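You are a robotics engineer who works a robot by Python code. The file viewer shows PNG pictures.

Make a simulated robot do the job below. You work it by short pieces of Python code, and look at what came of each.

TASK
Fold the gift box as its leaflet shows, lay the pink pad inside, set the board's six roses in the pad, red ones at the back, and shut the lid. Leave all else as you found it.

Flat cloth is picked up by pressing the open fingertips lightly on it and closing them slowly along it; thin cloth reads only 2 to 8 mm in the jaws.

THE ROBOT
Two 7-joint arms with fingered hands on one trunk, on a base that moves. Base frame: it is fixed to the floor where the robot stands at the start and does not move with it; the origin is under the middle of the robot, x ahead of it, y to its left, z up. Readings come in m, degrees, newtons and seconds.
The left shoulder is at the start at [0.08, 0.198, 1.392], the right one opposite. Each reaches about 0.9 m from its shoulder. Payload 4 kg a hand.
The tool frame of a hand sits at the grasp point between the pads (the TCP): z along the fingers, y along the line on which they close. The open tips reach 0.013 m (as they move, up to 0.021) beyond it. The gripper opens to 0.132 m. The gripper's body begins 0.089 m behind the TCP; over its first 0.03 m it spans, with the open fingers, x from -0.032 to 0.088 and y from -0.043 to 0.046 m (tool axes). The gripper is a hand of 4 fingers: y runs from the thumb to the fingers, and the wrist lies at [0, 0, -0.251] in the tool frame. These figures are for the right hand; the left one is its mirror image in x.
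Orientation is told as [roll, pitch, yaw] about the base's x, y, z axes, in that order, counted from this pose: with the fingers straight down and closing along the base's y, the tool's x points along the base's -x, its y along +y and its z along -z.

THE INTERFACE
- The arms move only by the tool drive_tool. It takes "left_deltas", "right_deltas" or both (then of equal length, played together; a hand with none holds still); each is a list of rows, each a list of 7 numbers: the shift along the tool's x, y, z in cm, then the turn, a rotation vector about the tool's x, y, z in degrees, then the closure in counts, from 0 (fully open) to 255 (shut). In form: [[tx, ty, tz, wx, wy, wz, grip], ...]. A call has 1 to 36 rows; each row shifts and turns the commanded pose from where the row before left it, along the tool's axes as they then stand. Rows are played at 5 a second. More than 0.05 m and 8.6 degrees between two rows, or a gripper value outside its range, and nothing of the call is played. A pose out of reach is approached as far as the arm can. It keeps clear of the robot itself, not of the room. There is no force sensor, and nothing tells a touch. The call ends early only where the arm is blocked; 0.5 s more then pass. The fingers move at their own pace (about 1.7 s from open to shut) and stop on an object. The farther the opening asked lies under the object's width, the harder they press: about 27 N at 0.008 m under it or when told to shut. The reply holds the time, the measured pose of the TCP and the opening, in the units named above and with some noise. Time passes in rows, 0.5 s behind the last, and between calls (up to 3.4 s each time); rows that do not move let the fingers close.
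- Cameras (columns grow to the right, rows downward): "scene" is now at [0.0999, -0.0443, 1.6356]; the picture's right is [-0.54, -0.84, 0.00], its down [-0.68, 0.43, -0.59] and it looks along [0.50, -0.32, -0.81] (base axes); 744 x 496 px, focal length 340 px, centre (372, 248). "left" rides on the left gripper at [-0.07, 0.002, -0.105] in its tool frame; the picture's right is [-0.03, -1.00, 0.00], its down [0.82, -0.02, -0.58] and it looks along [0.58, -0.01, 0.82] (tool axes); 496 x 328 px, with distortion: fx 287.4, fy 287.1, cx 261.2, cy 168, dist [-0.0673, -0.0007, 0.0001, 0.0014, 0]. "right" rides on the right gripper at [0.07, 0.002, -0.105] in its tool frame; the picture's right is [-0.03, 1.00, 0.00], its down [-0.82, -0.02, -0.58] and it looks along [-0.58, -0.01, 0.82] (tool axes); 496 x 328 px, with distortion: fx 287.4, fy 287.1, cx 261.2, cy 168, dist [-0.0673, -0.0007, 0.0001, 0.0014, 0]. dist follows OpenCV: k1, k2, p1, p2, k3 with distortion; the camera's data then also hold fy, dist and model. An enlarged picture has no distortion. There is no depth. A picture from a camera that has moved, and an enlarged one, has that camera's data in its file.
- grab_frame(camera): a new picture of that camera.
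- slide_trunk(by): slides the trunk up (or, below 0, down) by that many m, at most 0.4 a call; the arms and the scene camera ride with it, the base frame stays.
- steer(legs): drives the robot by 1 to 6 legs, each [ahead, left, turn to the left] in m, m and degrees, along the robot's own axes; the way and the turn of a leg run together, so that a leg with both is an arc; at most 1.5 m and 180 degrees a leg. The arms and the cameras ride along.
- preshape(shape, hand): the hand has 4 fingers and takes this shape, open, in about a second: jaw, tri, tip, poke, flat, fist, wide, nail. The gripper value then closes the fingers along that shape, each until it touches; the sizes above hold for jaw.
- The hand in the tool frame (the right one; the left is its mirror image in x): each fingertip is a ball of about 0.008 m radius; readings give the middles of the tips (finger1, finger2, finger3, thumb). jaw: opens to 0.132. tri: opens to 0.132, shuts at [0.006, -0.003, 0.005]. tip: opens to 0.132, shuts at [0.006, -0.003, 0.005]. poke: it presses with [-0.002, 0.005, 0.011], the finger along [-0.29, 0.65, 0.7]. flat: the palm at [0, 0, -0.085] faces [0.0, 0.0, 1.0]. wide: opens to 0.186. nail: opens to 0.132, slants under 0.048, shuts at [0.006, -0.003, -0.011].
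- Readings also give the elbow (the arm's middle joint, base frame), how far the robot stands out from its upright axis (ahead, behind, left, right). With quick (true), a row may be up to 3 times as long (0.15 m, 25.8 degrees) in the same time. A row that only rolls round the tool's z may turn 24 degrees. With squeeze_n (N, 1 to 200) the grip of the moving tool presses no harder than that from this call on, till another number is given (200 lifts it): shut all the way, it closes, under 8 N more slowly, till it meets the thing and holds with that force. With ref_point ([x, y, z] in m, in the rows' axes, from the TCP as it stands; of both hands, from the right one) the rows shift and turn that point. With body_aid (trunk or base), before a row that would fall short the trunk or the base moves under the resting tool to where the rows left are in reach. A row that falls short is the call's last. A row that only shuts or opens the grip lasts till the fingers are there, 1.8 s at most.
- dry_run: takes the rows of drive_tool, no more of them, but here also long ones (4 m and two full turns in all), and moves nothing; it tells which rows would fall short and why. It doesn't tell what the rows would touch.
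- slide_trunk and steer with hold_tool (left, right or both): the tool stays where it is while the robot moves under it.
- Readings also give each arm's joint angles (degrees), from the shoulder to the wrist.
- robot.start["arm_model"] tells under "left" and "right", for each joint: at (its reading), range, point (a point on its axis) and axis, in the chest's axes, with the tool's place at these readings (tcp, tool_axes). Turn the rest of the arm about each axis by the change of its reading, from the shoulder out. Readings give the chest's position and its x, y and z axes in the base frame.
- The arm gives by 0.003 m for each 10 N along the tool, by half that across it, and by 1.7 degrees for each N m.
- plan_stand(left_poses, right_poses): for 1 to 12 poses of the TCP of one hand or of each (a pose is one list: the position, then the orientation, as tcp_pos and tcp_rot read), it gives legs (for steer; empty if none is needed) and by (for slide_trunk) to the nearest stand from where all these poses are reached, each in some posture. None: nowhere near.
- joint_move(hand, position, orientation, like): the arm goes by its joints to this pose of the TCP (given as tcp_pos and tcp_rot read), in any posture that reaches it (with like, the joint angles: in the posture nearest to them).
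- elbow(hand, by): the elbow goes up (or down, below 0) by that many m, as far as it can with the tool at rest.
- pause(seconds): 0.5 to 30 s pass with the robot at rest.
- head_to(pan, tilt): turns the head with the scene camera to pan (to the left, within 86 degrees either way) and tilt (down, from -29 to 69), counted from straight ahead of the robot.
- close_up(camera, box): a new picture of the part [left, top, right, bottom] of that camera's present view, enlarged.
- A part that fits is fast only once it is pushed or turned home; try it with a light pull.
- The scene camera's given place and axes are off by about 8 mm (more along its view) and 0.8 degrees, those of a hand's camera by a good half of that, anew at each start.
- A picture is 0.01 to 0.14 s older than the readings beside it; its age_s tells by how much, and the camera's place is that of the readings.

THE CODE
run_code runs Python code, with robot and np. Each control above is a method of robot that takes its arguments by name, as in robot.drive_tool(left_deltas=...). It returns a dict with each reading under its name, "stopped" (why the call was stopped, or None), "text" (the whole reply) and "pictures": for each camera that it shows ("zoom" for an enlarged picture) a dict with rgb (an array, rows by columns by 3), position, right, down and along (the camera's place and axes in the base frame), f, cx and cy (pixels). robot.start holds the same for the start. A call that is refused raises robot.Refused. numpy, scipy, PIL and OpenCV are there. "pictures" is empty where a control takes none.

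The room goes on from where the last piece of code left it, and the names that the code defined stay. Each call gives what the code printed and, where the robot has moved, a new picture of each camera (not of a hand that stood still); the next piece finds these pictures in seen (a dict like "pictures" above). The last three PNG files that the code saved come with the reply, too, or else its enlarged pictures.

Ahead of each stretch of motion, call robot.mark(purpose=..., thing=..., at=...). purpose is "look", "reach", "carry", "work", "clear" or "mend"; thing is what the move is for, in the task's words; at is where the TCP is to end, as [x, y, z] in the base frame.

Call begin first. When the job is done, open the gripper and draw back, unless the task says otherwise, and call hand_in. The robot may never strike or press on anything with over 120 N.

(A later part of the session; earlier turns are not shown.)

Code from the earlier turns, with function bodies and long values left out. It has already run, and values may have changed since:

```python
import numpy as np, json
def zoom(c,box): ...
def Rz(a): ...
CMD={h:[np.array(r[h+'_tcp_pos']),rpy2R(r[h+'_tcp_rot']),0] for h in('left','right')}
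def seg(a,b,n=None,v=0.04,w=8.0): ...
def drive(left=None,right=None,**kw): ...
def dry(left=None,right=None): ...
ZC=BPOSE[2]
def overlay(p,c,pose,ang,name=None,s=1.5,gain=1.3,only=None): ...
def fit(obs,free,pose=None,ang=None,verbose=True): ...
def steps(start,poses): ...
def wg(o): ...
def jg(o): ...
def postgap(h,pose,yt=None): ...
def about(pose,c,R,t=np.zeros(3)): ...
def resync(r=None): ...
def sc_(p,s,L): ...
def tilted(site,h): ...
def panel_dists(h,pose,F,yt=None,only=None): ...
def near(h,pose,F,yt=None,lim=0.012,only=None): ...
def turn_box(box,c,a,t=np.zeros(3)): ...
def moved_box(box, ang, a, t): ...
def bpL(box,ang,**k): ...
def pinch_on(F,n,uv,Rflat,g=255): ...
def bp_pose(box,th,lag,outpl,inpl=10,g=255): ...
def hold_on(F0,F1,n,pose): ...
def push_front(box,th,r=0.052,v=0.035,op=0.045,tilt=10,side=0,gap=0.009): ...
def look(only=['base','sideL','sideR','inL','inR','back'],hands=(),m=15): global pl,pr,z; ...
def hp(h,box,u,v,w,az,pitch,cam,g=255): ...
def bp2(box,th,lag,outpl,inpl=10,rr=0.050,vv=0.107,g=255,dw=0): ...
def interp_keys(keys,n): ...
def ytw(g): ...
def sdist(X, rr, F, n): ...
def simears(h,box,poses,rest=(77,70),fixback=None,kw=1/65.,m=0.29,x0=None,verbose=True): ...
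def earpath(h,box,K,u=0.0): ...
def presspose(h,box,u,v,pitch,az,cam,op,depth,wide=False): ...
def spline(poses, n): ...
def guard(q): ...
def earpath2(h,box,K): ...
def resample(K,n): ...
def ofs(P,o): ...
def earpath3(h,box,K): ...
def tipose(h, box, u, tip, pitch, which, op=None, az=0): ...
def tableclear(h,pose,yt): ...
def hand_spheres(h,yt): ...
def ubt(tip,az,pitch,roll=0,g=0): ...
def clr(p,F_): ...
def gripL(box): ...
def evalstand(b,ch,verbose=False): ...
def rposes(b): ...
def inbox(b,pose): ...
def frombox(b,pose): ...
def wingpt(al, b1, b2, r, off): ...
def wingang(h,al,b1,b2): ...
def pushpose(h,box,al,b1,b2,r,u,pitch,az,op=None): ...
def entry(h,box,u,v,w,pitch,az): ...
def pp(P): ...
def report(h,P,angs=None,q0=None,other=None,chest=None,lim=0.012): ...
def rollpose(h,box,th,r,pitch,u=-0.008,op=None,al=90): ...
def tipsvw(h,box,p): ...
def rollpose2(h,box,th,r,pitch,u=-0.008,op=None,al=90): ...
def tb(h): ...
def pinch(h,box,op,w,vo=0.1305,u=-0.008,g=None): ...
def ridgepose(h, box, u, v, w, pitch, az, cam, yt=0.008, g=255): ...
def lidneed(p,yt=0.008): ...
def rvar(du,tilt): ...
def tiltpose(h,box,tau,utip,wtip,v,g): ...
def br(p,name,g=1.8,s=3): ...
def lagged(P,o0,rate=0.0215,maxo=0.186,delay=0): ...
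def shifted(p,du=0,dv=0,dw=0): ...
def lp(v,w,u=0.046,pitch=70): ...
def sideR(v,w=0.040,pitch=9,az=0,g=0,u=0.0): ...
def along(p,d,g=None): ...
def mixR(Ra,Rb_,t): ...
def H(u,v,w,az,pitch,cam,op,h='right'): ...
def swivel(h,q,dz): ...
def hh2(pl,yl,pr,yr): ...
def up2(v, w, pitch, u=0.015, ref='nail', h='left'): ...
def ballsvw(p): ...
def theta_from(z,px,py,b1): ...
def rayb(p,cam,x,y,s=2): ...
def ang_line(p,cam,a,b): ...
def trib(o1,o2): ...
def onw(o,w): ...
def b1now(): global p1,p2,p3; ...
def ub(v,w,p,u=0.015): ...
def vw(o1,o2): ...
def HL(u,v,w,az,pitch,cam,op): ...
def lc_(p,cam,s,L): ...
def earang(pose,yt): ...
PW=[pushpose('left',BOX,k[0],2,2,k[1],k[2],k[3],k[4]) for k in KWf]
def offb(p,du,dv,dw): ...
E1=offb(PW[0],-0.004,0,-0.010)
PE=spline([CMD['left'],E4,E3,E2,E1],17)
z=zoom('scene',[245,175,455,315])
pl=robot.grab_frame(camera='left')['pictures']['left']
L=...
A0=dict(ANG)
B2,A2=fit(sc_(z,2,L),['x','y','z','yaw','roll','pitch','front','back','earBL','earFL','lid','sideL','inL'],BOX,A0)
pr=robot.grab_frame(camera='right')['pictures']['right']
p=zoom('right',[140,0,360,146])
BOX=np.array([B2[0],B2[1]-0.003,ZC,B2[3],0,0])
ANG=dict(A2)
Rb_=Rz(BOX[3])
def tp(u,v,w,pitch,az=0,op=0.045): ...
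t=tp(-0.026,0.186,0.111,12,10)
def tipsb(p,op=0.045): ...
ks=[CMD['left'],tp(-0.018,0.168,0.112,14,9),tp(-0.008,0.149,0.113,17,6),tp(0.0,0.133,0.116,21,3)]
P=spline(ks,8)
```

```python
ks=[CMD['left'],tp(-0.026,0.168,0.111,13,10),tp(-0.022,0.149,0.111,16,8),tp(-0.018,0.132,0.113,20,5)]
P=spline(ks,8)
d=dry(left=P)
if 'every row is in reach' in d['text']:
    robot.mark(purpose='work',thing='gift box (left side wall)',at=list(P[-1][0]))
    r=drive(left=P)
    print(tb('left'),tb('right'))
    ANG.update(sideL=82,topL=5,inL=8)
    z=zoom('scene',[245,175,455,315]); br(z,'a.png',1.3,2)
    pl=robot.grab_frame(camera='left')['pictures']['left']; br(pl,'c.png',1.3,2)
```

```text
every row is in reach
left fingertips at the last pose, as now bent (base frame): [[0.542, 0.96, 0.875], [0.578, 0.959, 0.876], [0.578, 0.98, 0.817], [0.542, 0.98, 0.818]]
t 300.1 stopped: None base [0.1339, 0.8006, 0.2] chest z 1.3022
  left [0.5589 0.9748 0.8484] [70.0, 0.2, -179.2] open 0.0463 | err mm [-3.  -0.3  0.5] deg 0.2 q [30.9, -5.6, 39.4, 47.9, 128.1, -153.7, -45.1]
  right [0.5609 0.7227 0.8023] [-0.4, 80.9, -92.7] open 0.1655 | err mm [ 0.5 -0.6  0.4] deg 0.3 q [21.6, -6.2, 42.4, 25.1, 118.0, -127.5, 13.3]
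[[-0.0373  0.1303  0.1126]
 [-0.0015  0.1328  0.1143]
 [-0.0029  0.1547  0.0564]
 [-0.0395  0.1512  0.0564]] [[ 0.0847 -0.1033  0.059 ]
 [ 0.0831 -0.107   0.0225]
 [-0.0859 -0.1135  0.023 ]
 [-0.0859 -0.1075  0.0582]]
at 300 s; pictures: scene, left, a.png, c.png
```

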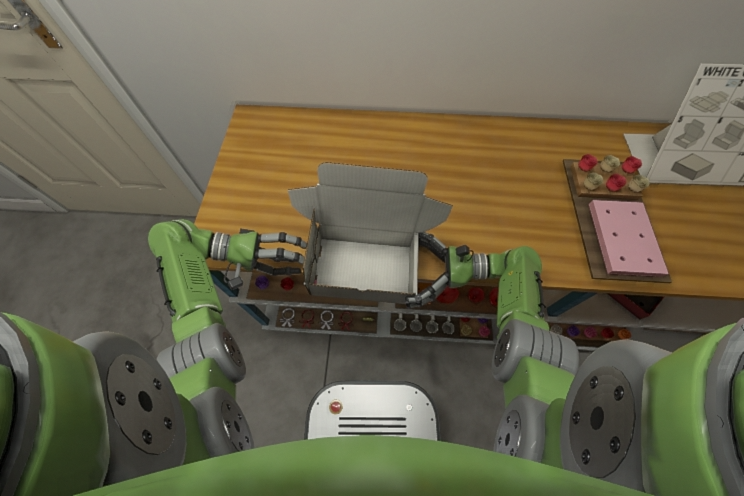

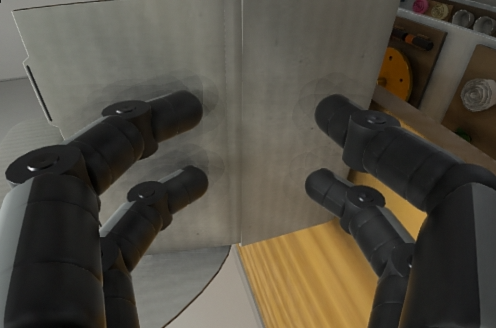

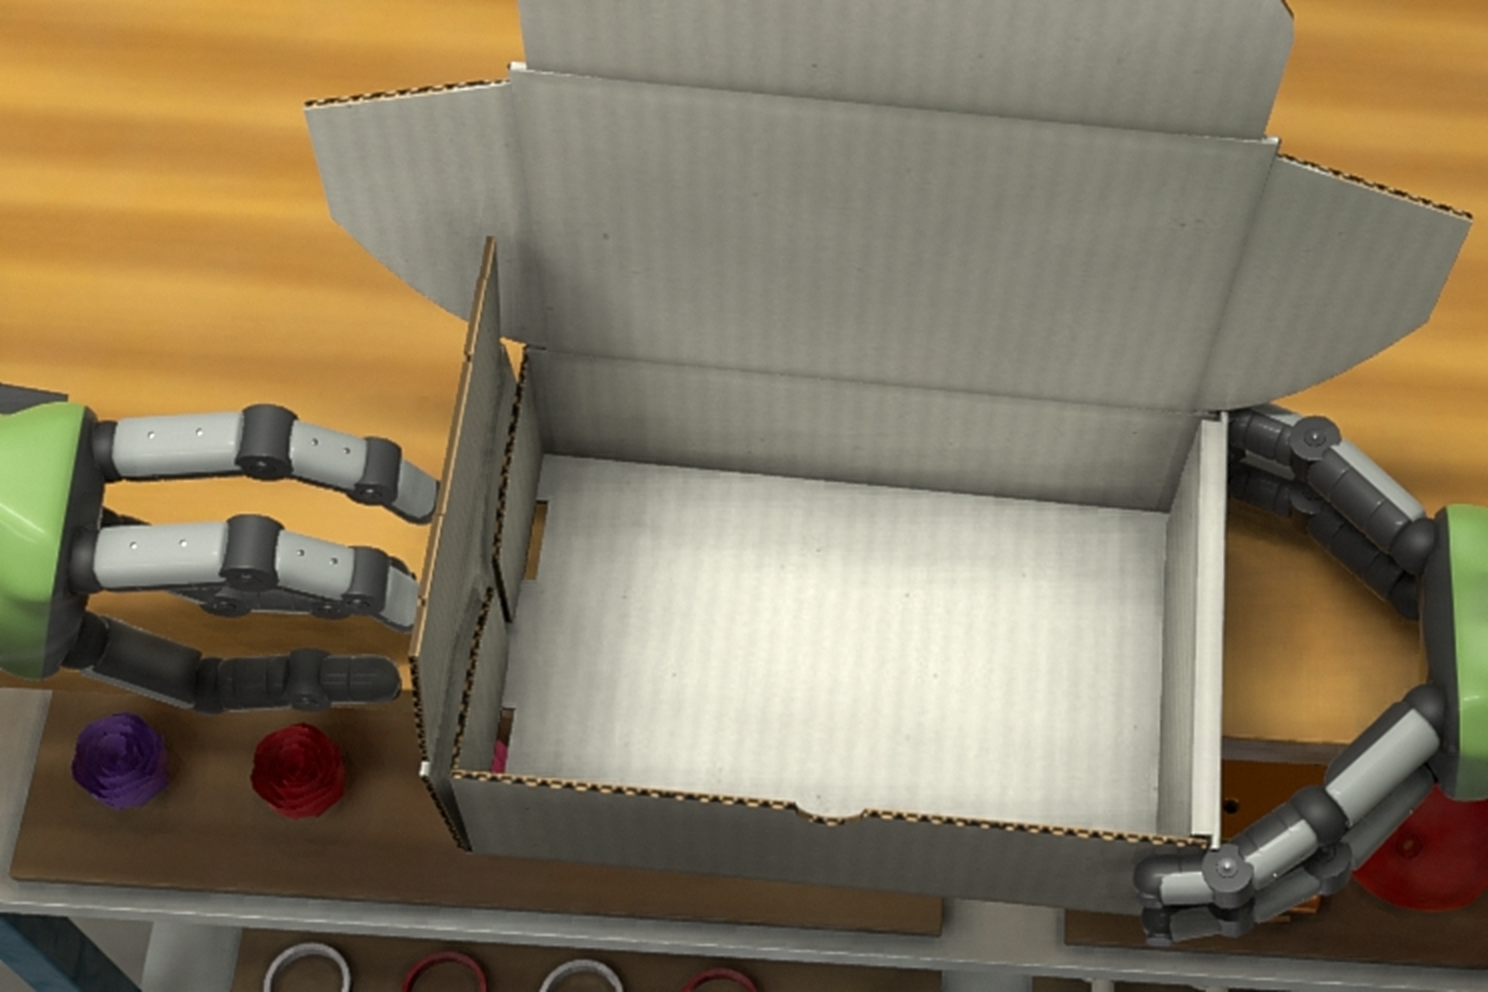

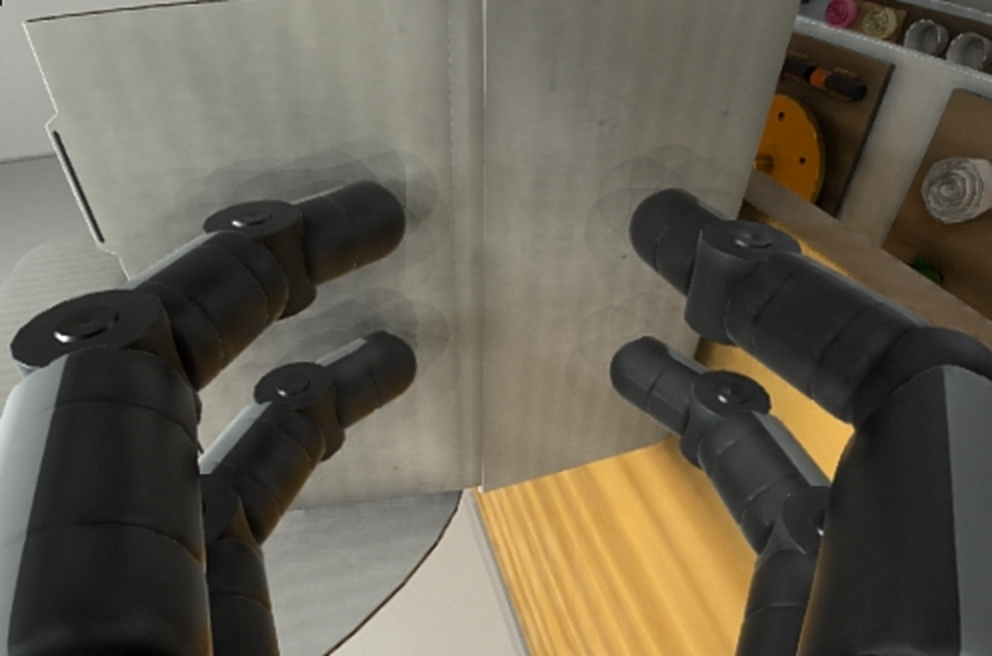

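```python
L=[((527,347),'back',(0.150,0.118)),((455,773),'front',(-0.149,0.118)),((1100,833),'front',(-0.149,0.1),(-0.149,-0.1)),((900,892),'base',(-0.0775,0.1),(-0.0775,-0.1)),((1213,847),'sideR',(-0.0775,-0.194)),((1224,412),'sideR',(0.0775,-0.194)),((507,709),'base',(-0.025,0.114)),((530,578),'base',(0.025,0.114)),((1196,408),'lid',(0.150,-0.110)),((425,771),'sideL',(-0.0775,0.194)),((414,653),'inL',(-0.0703,0.2705)),((491,238),'inL',(0.0703,0.2705)),((495,558),'earBL',(0.131,0.189)),((490,589),'earFL',(-0.131,0.189)),((332,217),'wingL',(0.215,0.173)),((305,105),'wingL',(0.2695,0.173)),((1429,321),'wingR',(0.215,-0.173)),((511,65),'lid',(0.298,0.11)),((1279,141),'lid',(0.298,-0.11)),((464,849),'base',(-0.0775,0.120))]
A0=dict(ANG); A0.update(sideL=82,topL=5,inL=5)
B2,A2=fit(sc_(z,2,L),['x','y','z','yaw','roll','front','back','earBL','earFL','lid','sideL','inL'],BOX,A0)
print(B2)
```

```text
{'x': np.float64(568.1), 'y': np.float64(828.7), 'z': np.float64(766.8), 'yaw': np.float64(-3.9), 'roll': np.float64(3.2), 'front': np.float64(89.5), 'back': np.float64(88.9), 'earBL': np.float64(88.9), 'earFL': np.float64(88.8), 'lid': np.float64(-0.7), 'sideL': np.float64(85.7), 'inL': np.float64(3.2)} res mm [-0.7 -1.  -1.3 -0.8 -0.2  0.   0.6 -0.3 -0.1 -0.1  0.7  0.4  0.1  0.5 -0.5  0.4 -0.2  0.3 -0.1  0.1  0.2 -0.3 -0.2  0.4  0.5 -0.8  0.8 -0.7  0.2  0.1 -0.7  0.2 -0.2  0.3  0.3  0.1  0.7  1.4]
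[ 0.5681  0.8287  0.7668 -3.8619  3.2004  0.    ]
at 300 s; pictures: none, as the robot has not moved
```

```python
BOX=np.array([0.568,0.8283,ZC,-3.9,0,0]); ANG=dict(A2); Rb_=Rz(BOX[3])
rows=[]; PR=[]
for th,r_,u in [(12,0.035,-0.017),(24,0.037,-0.014),(36,0.039,-0.011),(48,0.041,-0.008),(60,0.042,-0.005),(72,0.042,-0.002),(84,0.042,0.001),(96,0.042,0.003),(108,0.043,0.005),(120,0.046,0.006),(132,0.049,0.007),(139,0.052,0.008)]:
    t=np.array(wingpt(90,th/2,th/2,r_,0.0103))
    pitch=np.degrees(np.arcsin(np.clip((0.1325-t[0])/0.061,-1,1))); pitch=max(pitch,21+th*0.32); pitch=min(pitch,21+th*0.53,90)
    p=tipose('left',BOX,u,t,pitch,1,op=0.045,az=max(0,4-th/12)); PR.append(p); rows.append(th)
    print(th,round(pitch),tipsb(p))
steps(CMD['left'],PR)
report('left',PR,angs=[dict(sideL=90,topL=k/2,inL=k/2,earFL=90,earBL=90) for k in rows])
d=dry(left=PR)
```

```text
12 25 [array([-0.0161,  0.1222,  0.1153]), array([-0.0174,  0.1478,  0.06  ])]
24 29 [array([-0.0133,  0.1131,  0.1169]), array([-0.0144,  0.1424,  0.0633])]
36 33 [array([-0.0106,  0.1036,  0.1163]), array([-0.0112,  0.1363,  0.0649])]
48 39 [array([-0.008 ,  0.094 ,  0.1136]), array([-0.008 ,  0.1325,  0.0663])]
60 50 [array([-0.005 ,  0.0858,  0.1081]), array([-0.005 ,  0.1325,  0.0689])]
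72 59 [array([-0.002 ,  0.0797,  0.1006]), array([-0.002 ,  0.1321,  0.0694])]
84 66 [array([0.001 , 0.0753, 0.0921]), array([0.001 , 0.1308, 0.0668])]
96 72 [array([0.003 , 0.0727, 0.0829]), array([0.003 , 0.1307, 0.0639])]
108 78 [array([0.005 , 0.0711, 0.073 ]), array([0.005 , 0.1308, 0.0606])]
120 85 [array([0.006 , 0.0698, 0.0619]), array([0.006 , 0.1305, 0.0562])]
132 90 [array([0.007 , 0.0712, 0.0503]), array([0.007 , 0.1322, 0.0503])]
139 80 [array([0.008 , 0.0725, 0.0426]), array([0.008 , 0.1325, 0.0317])]
max step cm 1.3 deg 10.8
0 [0.561 0.969 0.852] [  28   -7   41   52  124 -153  -43] e0.0 g0.06 reach0.531 tab0.053 {'inL': 0} 
1 [0.563 0.961 0.854] [  26   -9   43   55  121 -152  -42] e0.0 g0.07 reach0.518 tab0.057 {'inL': 0} 
2 [0.565 0.953 0.855] [  24  -10   43   58  117 -150  -42] e0.0 g0.07 reach0.507 tab0.058 {'earBL': 12, 'earFL': 10, 'sideL': 7, 'topL': 9, 'inL': 1} 
3 [0.568 0.946 0.855] [  20  -11   44   64  110 -148  -40] e0.0 g0.07 reach0.490 tab0.060 {'earBL': 8, 'earFL': 6, 'sideL': 3, 'topL': 5, 'inL': 1} 
4 [0.571 0.941 0.854] [  15  -14   45   71  100 -146  -38] e0.0 g0.06 reach0.461 tab0.063 {'earBL': 9, 'earFL': 7, 'sideL': 3, 'topL': 4, 'inL': 1} 
5 [0.573 0.937 0.851] [   9  -15   45   76   90 -145  -35] e0.0 g0.04 reach0.444 tab0.063 {'earBL': 8, 'earFL': 7, 'sideL': 3, 'topL': 3, 'inL': 1} 
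6 [0.576 0.933 0.846] [   5  -14   44   79   83 -144  -34] e0.0 g0.02 reach0.438 tab0.061 {'earBL': 5, 'earFL': 5, 'sideL': 1, 'topL': 3, 'inL': 1} 
7 [0.578 0.931 0.84 ] [   1  -14   43   81   75 -143  -32] e0.0 g0.00 reach0.434 tab0.058 {'earBL': 4, 'earFL': 5, 'sideL': 1, 'topL': 5, 'inL': 1} 
8 [0.58  0.93  0.834] [  -4  -13   41   82   68 -142  -31] e0.0 g-0.01 reach0.435 tab0.054 {'earBL': 4, 'earFL': 4, 'sideL': 1, 'topL': 7, 'inL': 1} 
9 [0.581 0.928 0.826] [  -8  -12   40   82   60 -141  -30] e0.0 g-0.03 reach0.438 tab0.050 {'earBL': 4, 'earFL': 4, 'sideL': 1, 'topL': 8, 'inL': 1} 
10 [0.582 0.929 0.817] [ -11  -11   38   82   54 -140  -29] e0.0 g-0.04 reach0.444 tab0.044 {'earBL': 6, 'earFL': 6, 'sideL': 3, 'topL': 8, 'inL': 1} 
11 [0.583 0.931 0.804] [  -4  -10   35   82   61 -135  -37] e0.0 g-0.01 reach0.452 tab0.025 {'earBL': 6, 'earFL': 6, 'sideL': 3, 'inL': 1} 
every row is in reach
left fingertips at the last pose, as now bent (base frame): [[0.561, 0.901, 0.805], [0.597, 0.898, 0.805], [0.601, 0.959, 0.794], [0.565, 0.96, 0.794]]
at 300 s; pictures: scene
```

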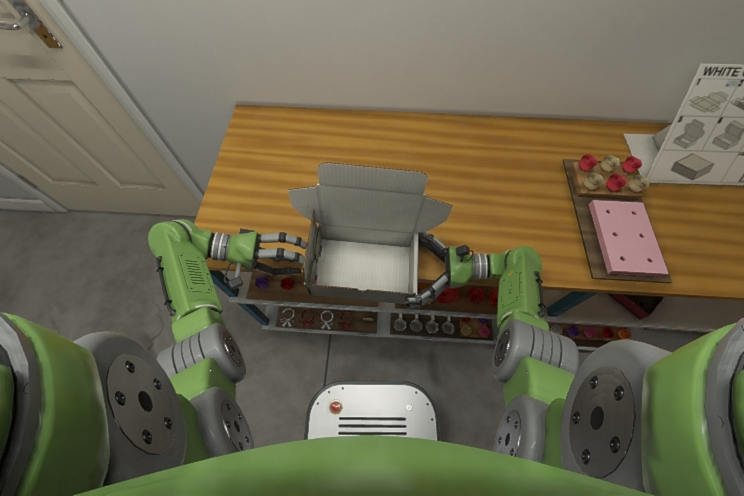

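```python
P=spline([CMD['left']]+PR[:11],16); steps(CMD['left'],P)
robot.mark(purpose='work',thing='gift box (left inner wall)',at=list(P[-1][0]))
r=drive(left=P)
print(tb('left'),tb('right'))
z=zoom('scene',[245,175,455,315]); br(z,'a.png',1.3,2)
pl=robot.grab_frame(camera='left')['pictures']['left']; br(pl,'c.png',1.5,2)
pr=zoom('right',[140,0,360,146]); br(pr,'b.png',1.4,2)
```

```text
max step cm 0.9 deg 4.4
t 303.7 stopped: None base [0.1339, 0.8006, 0.2] chest z 1.2965
  left [0.5801 0.9275 0.8177] [0.1, 0.3, 176.0] open 0.046 | err mm [-1.8 -1.8  0.5] deg 0.3 q [-11.3, -12.0, 39.8, 82.1, 55.0, -141.1, -28.3]
  right [0.5609 0.7222 0.8022] [-0.2, 80.9, -92.4] open 0.1646 | err mm [ 0.5 -1.1  0.3] deg 0.2 q [21.6, -7.5, 43.3, 27.1, 118.4, -127.8, 14.9]
[[-0.013   0.068   0.0504]
 [ 0.0236  0.0684  0.0509]
 [ 0.024   0.1304  0.0516]
 [-0.0127  0.1301  0.0512]] [[ 0.0853 -0.1053  0.0589]
 [ 0.0835 -0.1096  0.023 ]
 [-0.0853 -0.1149  0.0229]
 [-0.0843 -0.1088  0.059 ]]
at 304 s; pictures: scene, left, a.png, c.png, b.png
```

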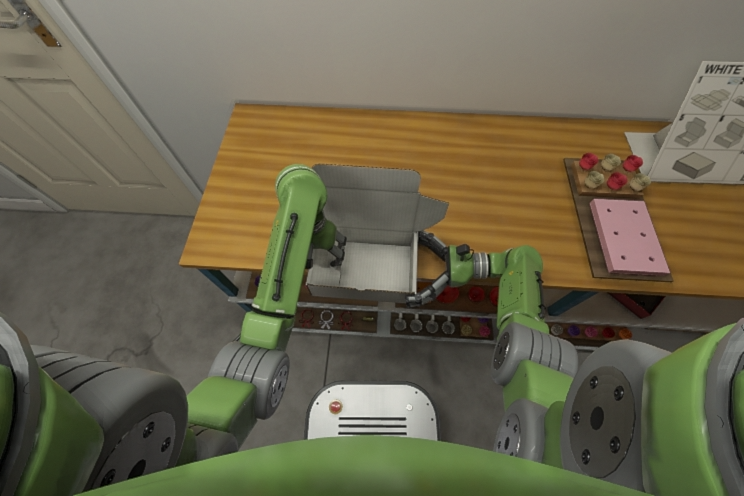

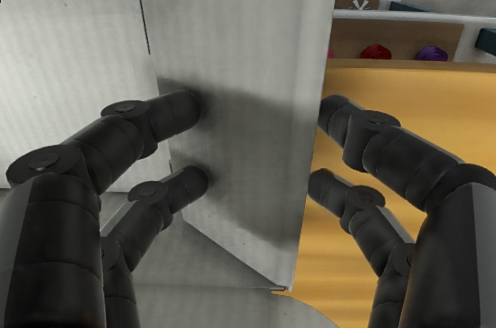

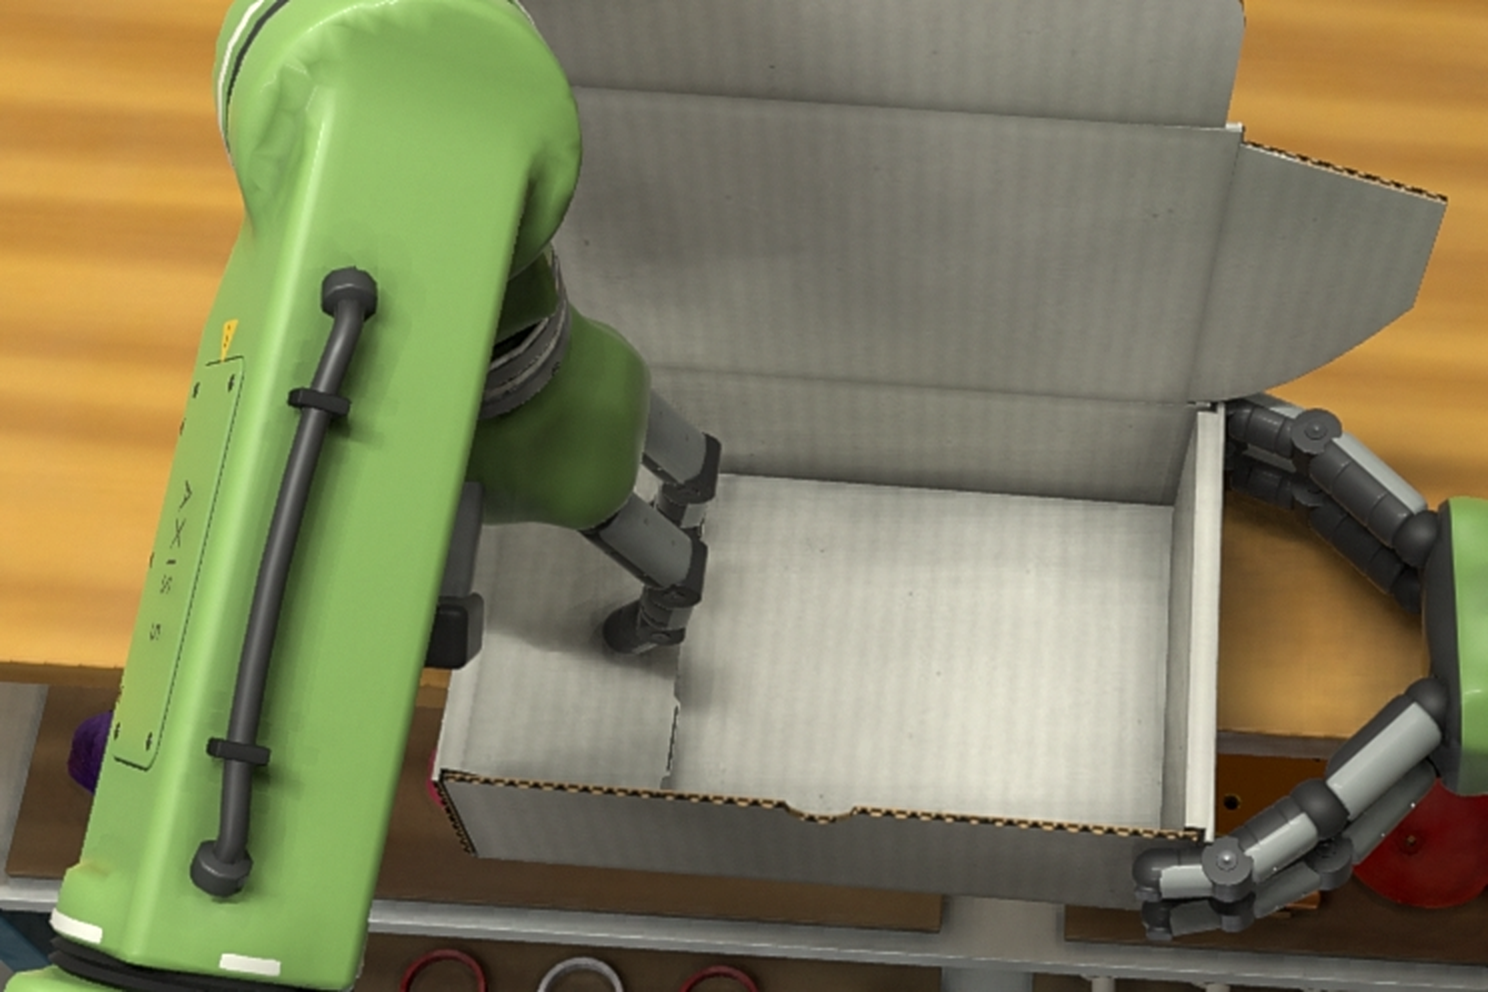

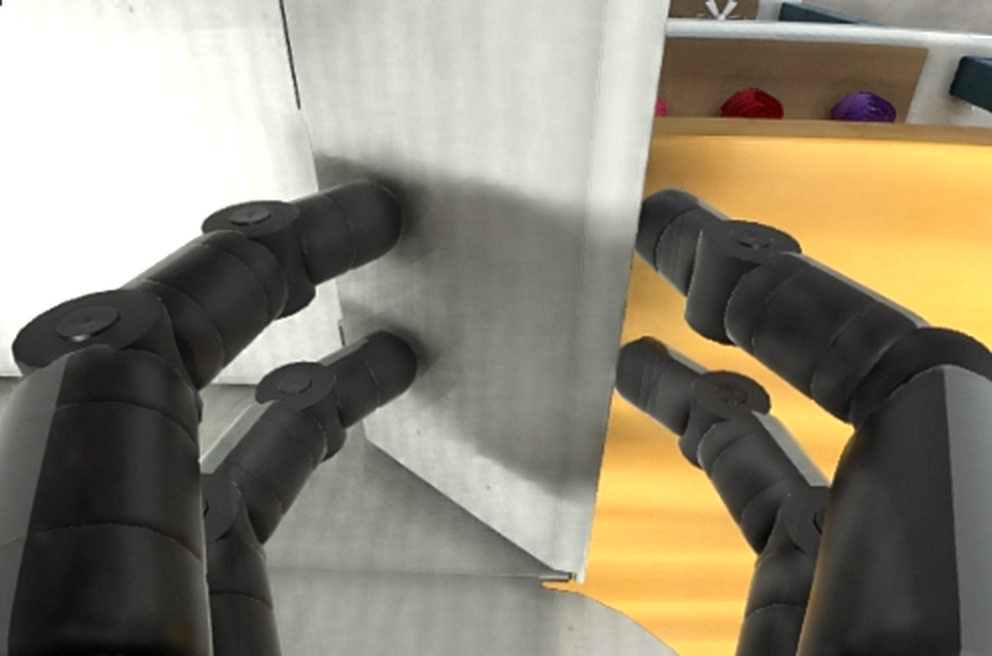

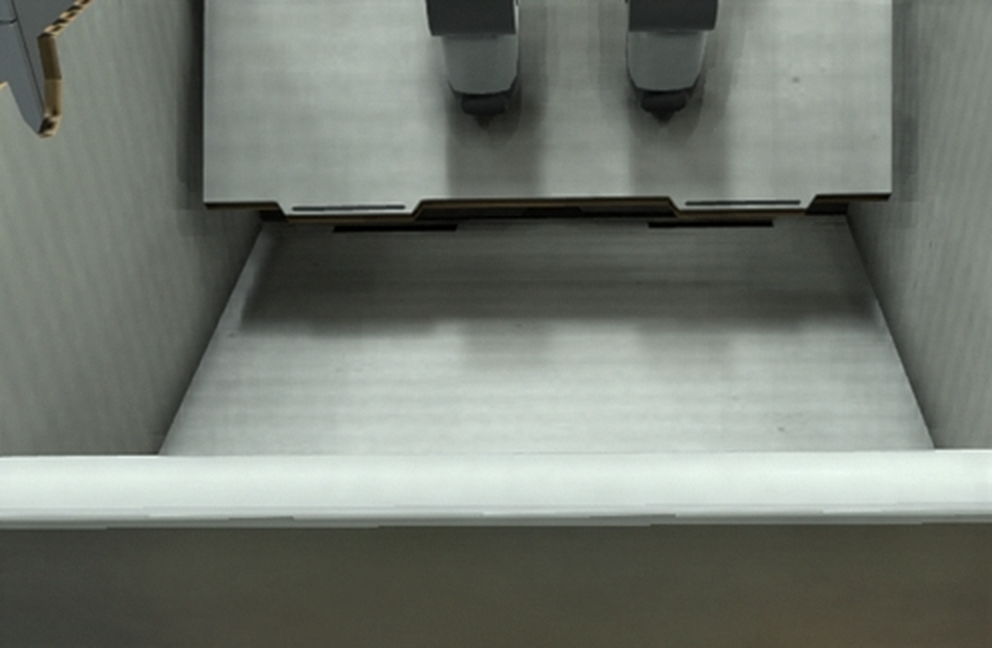

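```python
L=[((443,775),'front',(-0.149,0.118)),((1100,828),'front',(-0.149,0.1),(-0.149,-0.1)),((900,886),'base',(-0.0775,0.1),(-0.0775,-0.1)),((1209,840),'sideR',(-0.0775,-0.194)),((1219,404),'sideR',(0.0775,-0.194)),((1192,402),'lid',(0.150,-0.110)),((436,778),'sideL',(-0.0775,0.194)),((1414,305),'wingR',(0.215,-0.173)),((1242,126),'lid',(0.298,-0.11)),((473,853),'base',(-0.0775,0.120)),((900,488),'base',(0.075,0.1),(0.075,-0.1)),((678,690),'inL',(0.07,0.2705),(-0.07,0.2705))]
A0=dict(ANG); A0.update(sideL=90,topL=66,inL=66)
B2,A2=fit(sc_(z,2,L),['x','y','yaw','front','back','lid','sideL','inL'],BOX,A0)
p4=zoom('left',[255,265,315,305]); br(p4,'a.png',1.6,2)
p5=zoom('scene',[300,274,330,294]); br(p5,'b.png',1.3,2)
```

```text
{'x': np.float64(568.3), 'y': np.float64(826.6), 'yaw': np.float64(-4.3), 'front': np.float64(89.6), 'back': np.float64(89.3), 'lid': np.float64(-1.3), 'sideL': np.float64(90.2), 'inL': np.float64(53.1)} res mm [-0.   0.   0.  -1.2 -0.6 -0.6  0.2 -0.6 -0.7 -0.3  0.3 -0.4  0.1  0.3  1.1 -0.  -0.2  0.6  0.3 -0. ]
at 304 s; pictures: a.png, b.png
```

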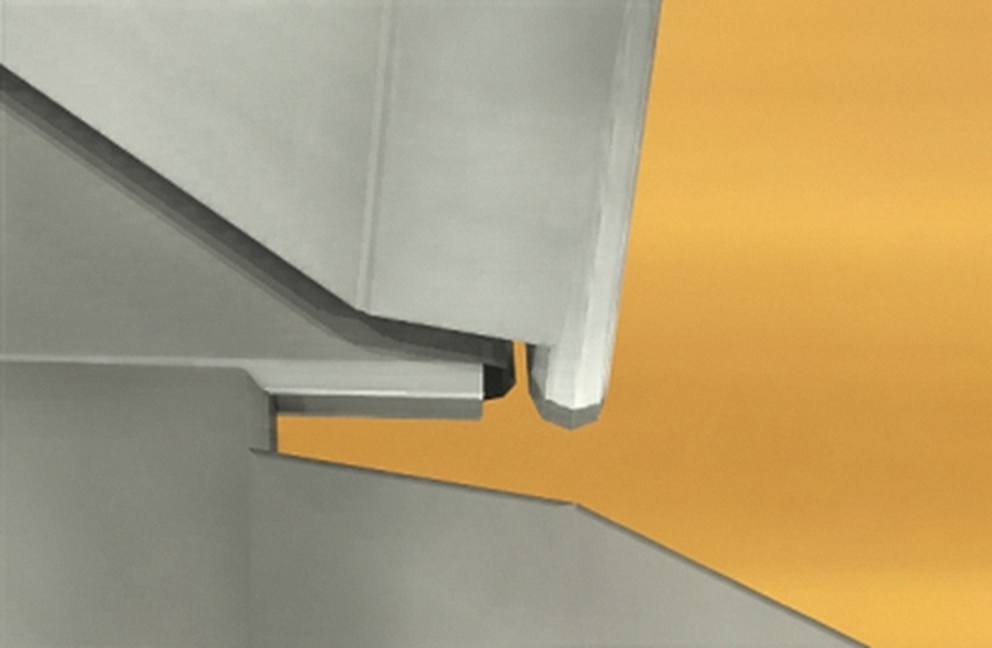

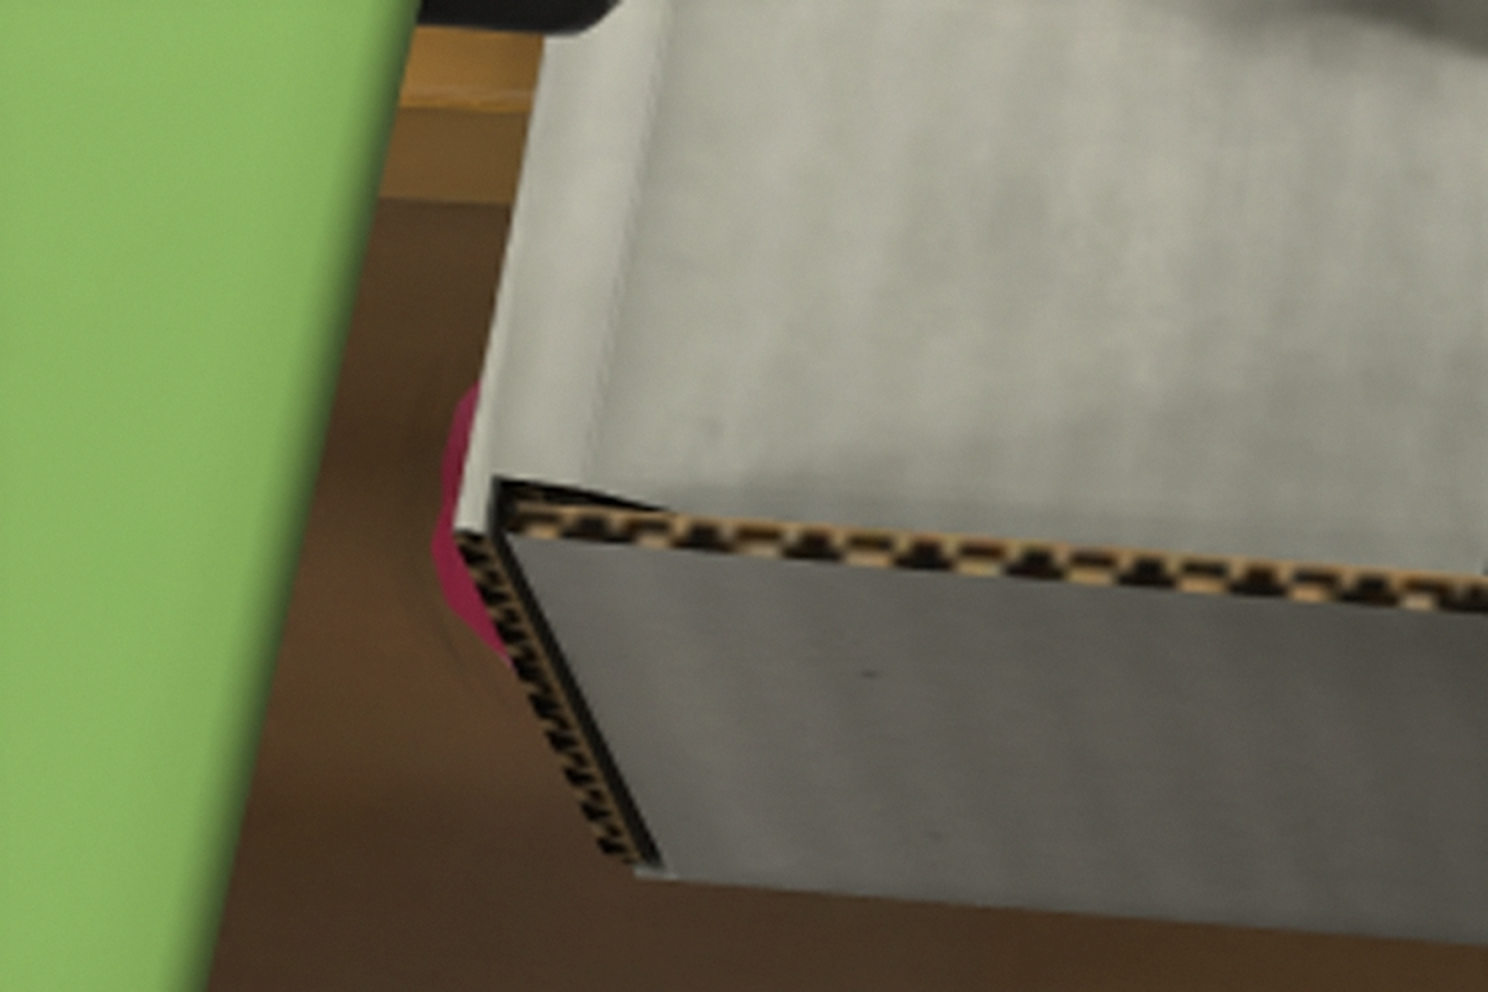

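```python
BOX=np.array(B2); ANG=dict(A2); Rb_=Rz(BOX[3])
print('b1',180-ang_line(p4,'left',(553,348),(367,315)),180-ang_line(p5,'scene',(497,478),(585,486)))
print('wall top',ang_line(p4,'left',(482,395),(270,392)))
print('theta',180-ang_line(p4,'left',(355,308),(0,65)))
print(tb('left'))
```

```text
b1 99.79436662570852 91.73032148054318
wall top 90.34552596440925
theta 126.6868590068414
[[-0.0138  0.0696  0.0504]
 [ 0.0228  0.0701  0.0509]
 [ 0.0228  0.1321  0.0516]
 [-0.0139  0.1317  0.0512]]
at 304 s; pictures: none, as the robot has not moved
```

```python
def straddle(vin,w,op,u=0.008,vo=0.1315,cmd=None):
    p=tipose('left',BOX,u,np.array([vo-op-0.016,w]),90,1,op=op); return [p[0],p[1],wg(op if cmd is None else cmd)]
print(tipsb(CMD['left']))
ks=[CMD['left'],straddle(0,0.039,0.042),straddle(0,0.032,0.032),straddle(0,0.029,0.022)]
P=spline(ks,9)+[ks[-1]]
steps(CMD['left'],P)
robot.mark(purpose='work',thing='gift box (left inner wall)',at=list(P[-1][0]))
r=drive(left=P)
print(tb('left'),tb('right'))
p4=zoom('left',[215,250,305,310]); br(p4,'a.png',1.6,2)
pl=robot.grab_frame(camera='left')['pictures']['left']; br(pl,'c.png',1.5,2)
pr=zoom('right',[160,0,340,120]); br(pr,'b.png',1.4,2)
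```

```text
[array([0.0062, 0.0729, 0.0503]), array([0.0058, 0.1339, 0.0503])]
max step cm 0.3 deg 0.1
t 306.2 stopped: None base [0.1339, 0.8005, 0.2] chest z 1.2939
  left [0.5834 0.937  0.7976] [0.0, 0.2, 175.5] open 0.0262 | err mm [-1.2 -1.2  1.7] deg 0.3 q [-10.0, -10.2, 35.4, 82.5, 52.0, -137.1, -33.1]
  right [0.5605 0.7224 0.8022] [-0.5, 80.9, -92.8] open 0.1647 | err mm [ 0.1 -0.9  0.3] deg 0.3 q [21.6, -8.2, 44.1, 27.3, 118.8, -128.1, 15.7]
[[-0.0109  0.0959  0.0324]
 [ 0.0253  0.0957  0.0322]
 [ 0.0253  0.1294  0.0322]
 [-0.0115  0.1296  0.0328]] [[ 0.087  -0.1022  0.059 ]
 [ 0.0833 -0.1074  0.0229]
 [-0.0854 -0.1135  0.023 ]
 [-0.0856 -0.1079  0.0592]]
at 306 s; pictures: scene, left, a.png, c.png, b.png
```

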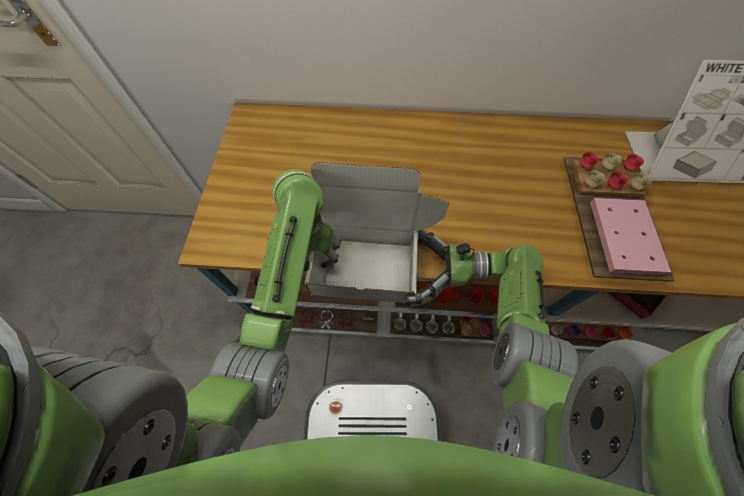

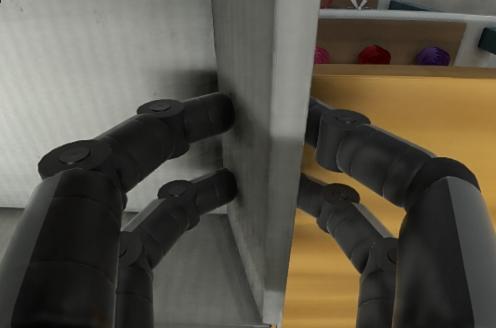

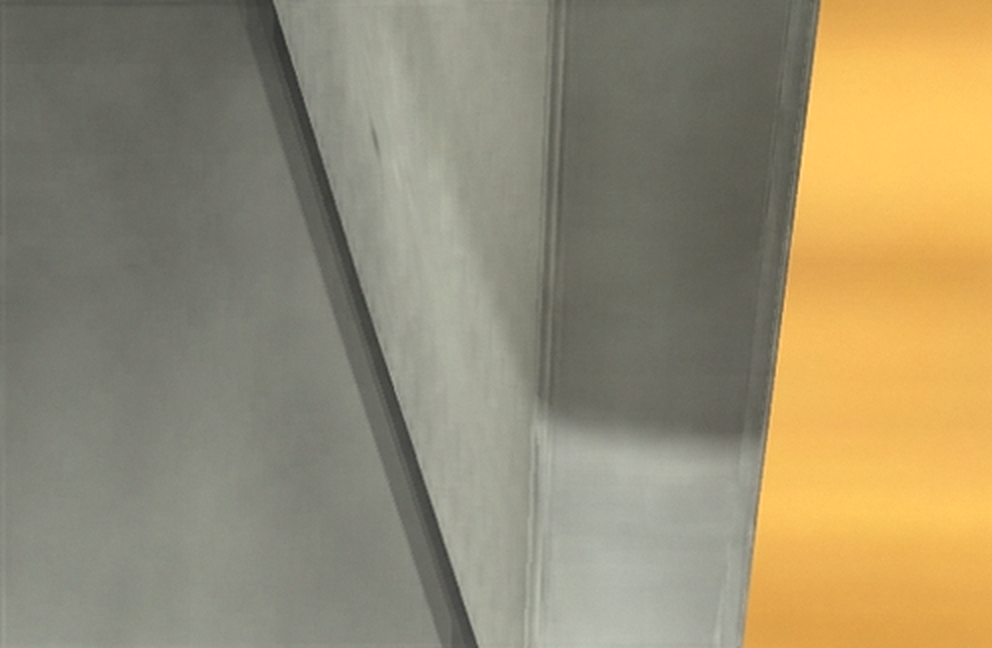

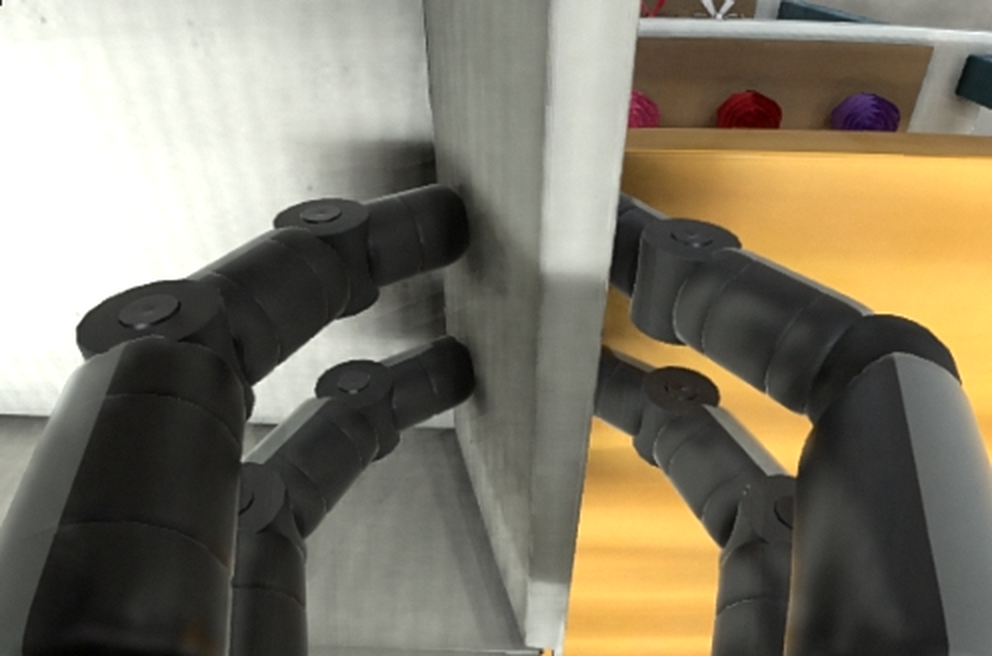

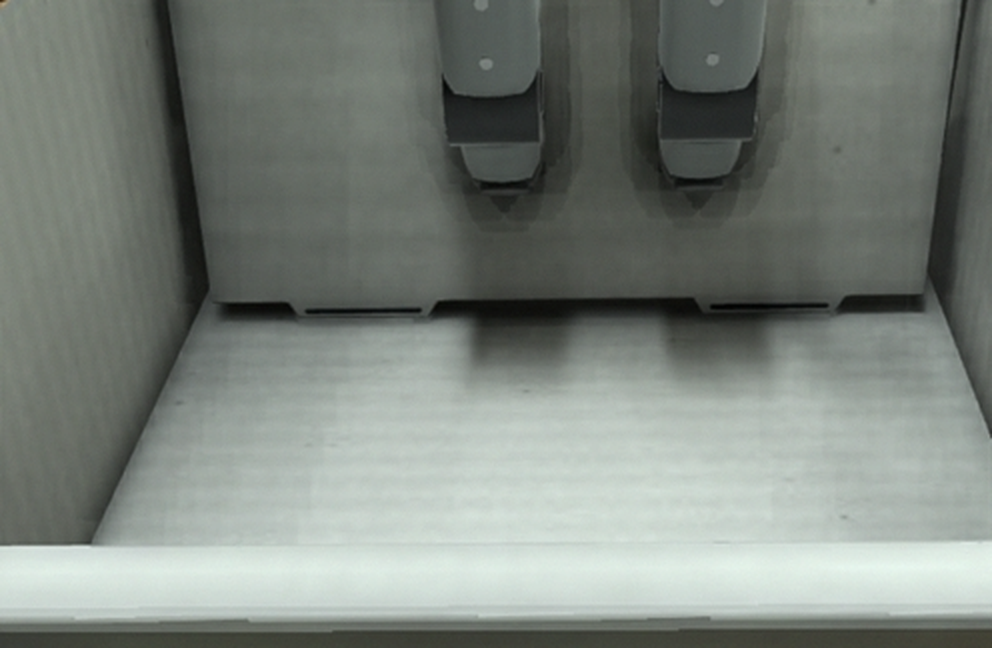

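```python
k1_=straddle(0,0.029,0.015,cmd=0.012); k2_=straddle(0,0.029,0.0095,cmd=0.002)
P=spline([CMD['left'],k1_,k2_],5)+[k2_]*2
robot.mark(purpose='work',thing='gift box (left tabs into their slots)',at=list(P[-1][0]))
r=drive(left=P)
print(tb('left'),tb('right'))
p4=zoom('left',[215,268,305,328]); br(p4,'a.png',1.6,2)
pl=robot.grab_frame(camera='left')['pictures']['left']; br(pl,'c.png',1.5,2)
pr=zoom('right',[190,10,320,96]); br(pr,'b.png',1.6,2)
```

```text
t 307.8 stopped: None base [0.1339, 0.8006, 0.2] chest z 1.2936
  left [0.5834 0.9427 0.797 ] [0.0, 0.2, 175.5] open 0.0181 | err mm [-1.7 -1.8  1.1] deg 0.3 q [-9.0, -10.2, 35.2, 82.6, 51.8, -136.8, -34.2]
  right [0.5608 0.7229 0.8022] [-0.6, 80.9, -92.9] open 0.165 | err mm [ 0.4 -0.4  0.3] deg 0.3 q [21.5, -8.2, 44.2, 27.3, 118.8, -128.1, 15.7]
[[-0.0117  0.1091  0.0343]
 [ 0.0247  0.1087  0.0336]
 [ 0.0247  0.1279  0.0336]
 [-0.0118  0.1277  0.0328]] [[ 0.0857 -0.1024  0.0598]
 [ 0.0846 -0.1062  0.0229]
 [-0.0845 -0.1126  0.0233]
 [-0.0841 -0.1063  0.0591]]
at 308 s; pictures: scene, left, a.png, c.png, b.png
```

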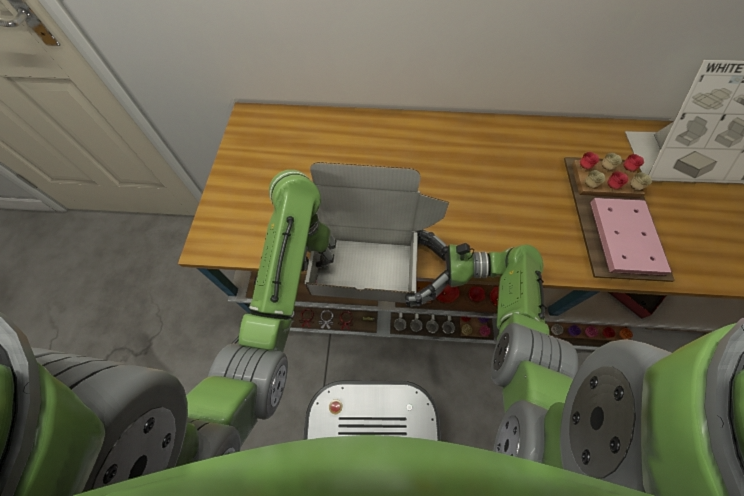

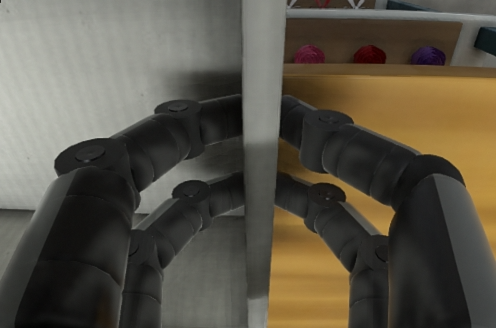

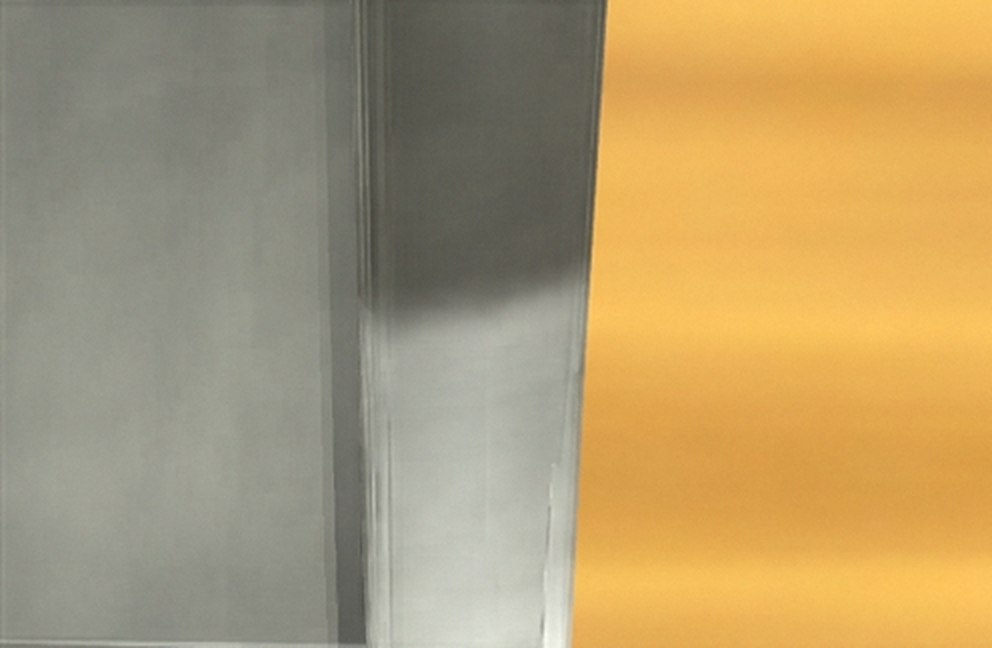

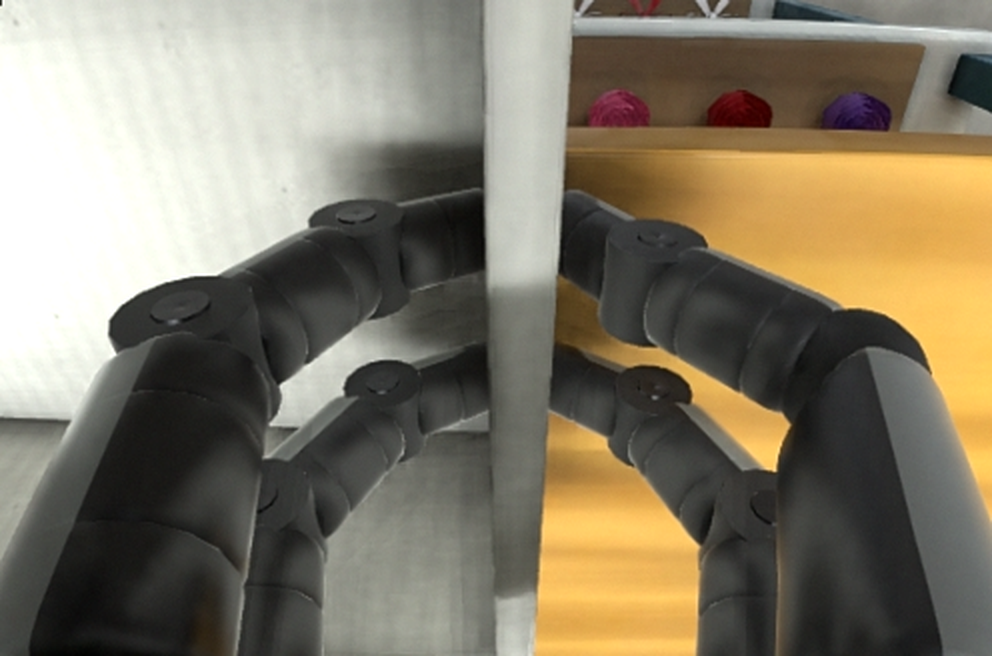

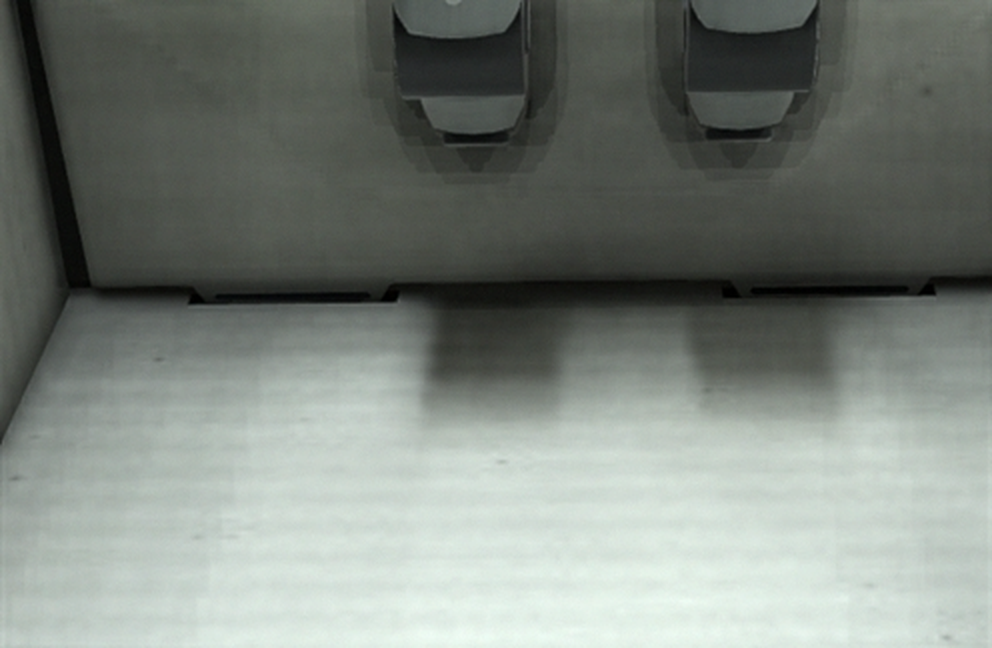

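```python
t=offb(CMD['left'],0,0.001,-0.014)
robot.mark(purpose='work',thing='gift box (left tabs into their slots)',at=list(t[0]))
r=drive(left=seg(CMD['left'],t,n=4))
print(tb('left'),tb('right'))
p5=zoom('scene',[300,274,330,294]); br(p5,'a.png',1.3,2)
pr=zoom('right',[190,10,320,96]); br(pr,'b.png',1.6,2)
```

```text
t 309.1 stopped: None base [0.1338, 0.8006, 0.2] chest z 1.2939
  left [0.5837 0.9428 0.7948] [0.0, 0.8, 175.4] open 0.0185 | err mm [-1.4 -2.7 12.9] deg 0.9 q [-9.0, -9.7, 34.3, 82.5, 50.4, -135.2, -35.5]
  right [0.5593 0.7224 0.8035] [-0.3, 81.0, -92.7] open 0.1648 | err mm [-1.1 -0.9  1.6] deg 0.4 q [21.5, -7.9, 43.8, 27.2, 118.7, -127.7, 15.5]
[[-0.0114  0.1093  0.0319]
 [ 0.0249  0.1088  0.0316]
 [ 0.0251  0.128   0.0316]
 [-0.0114  0.1279  0.0304]] [[ 0.0842 -0.1032  0.0612]
 [ 0.0837 -0.1069  0.0245]
 [-0.086  -0.113   0.0246]
 [-0.0856 -0.1068  0.0603]]
at 309 s; pictures: scene, a.png, b.png
```

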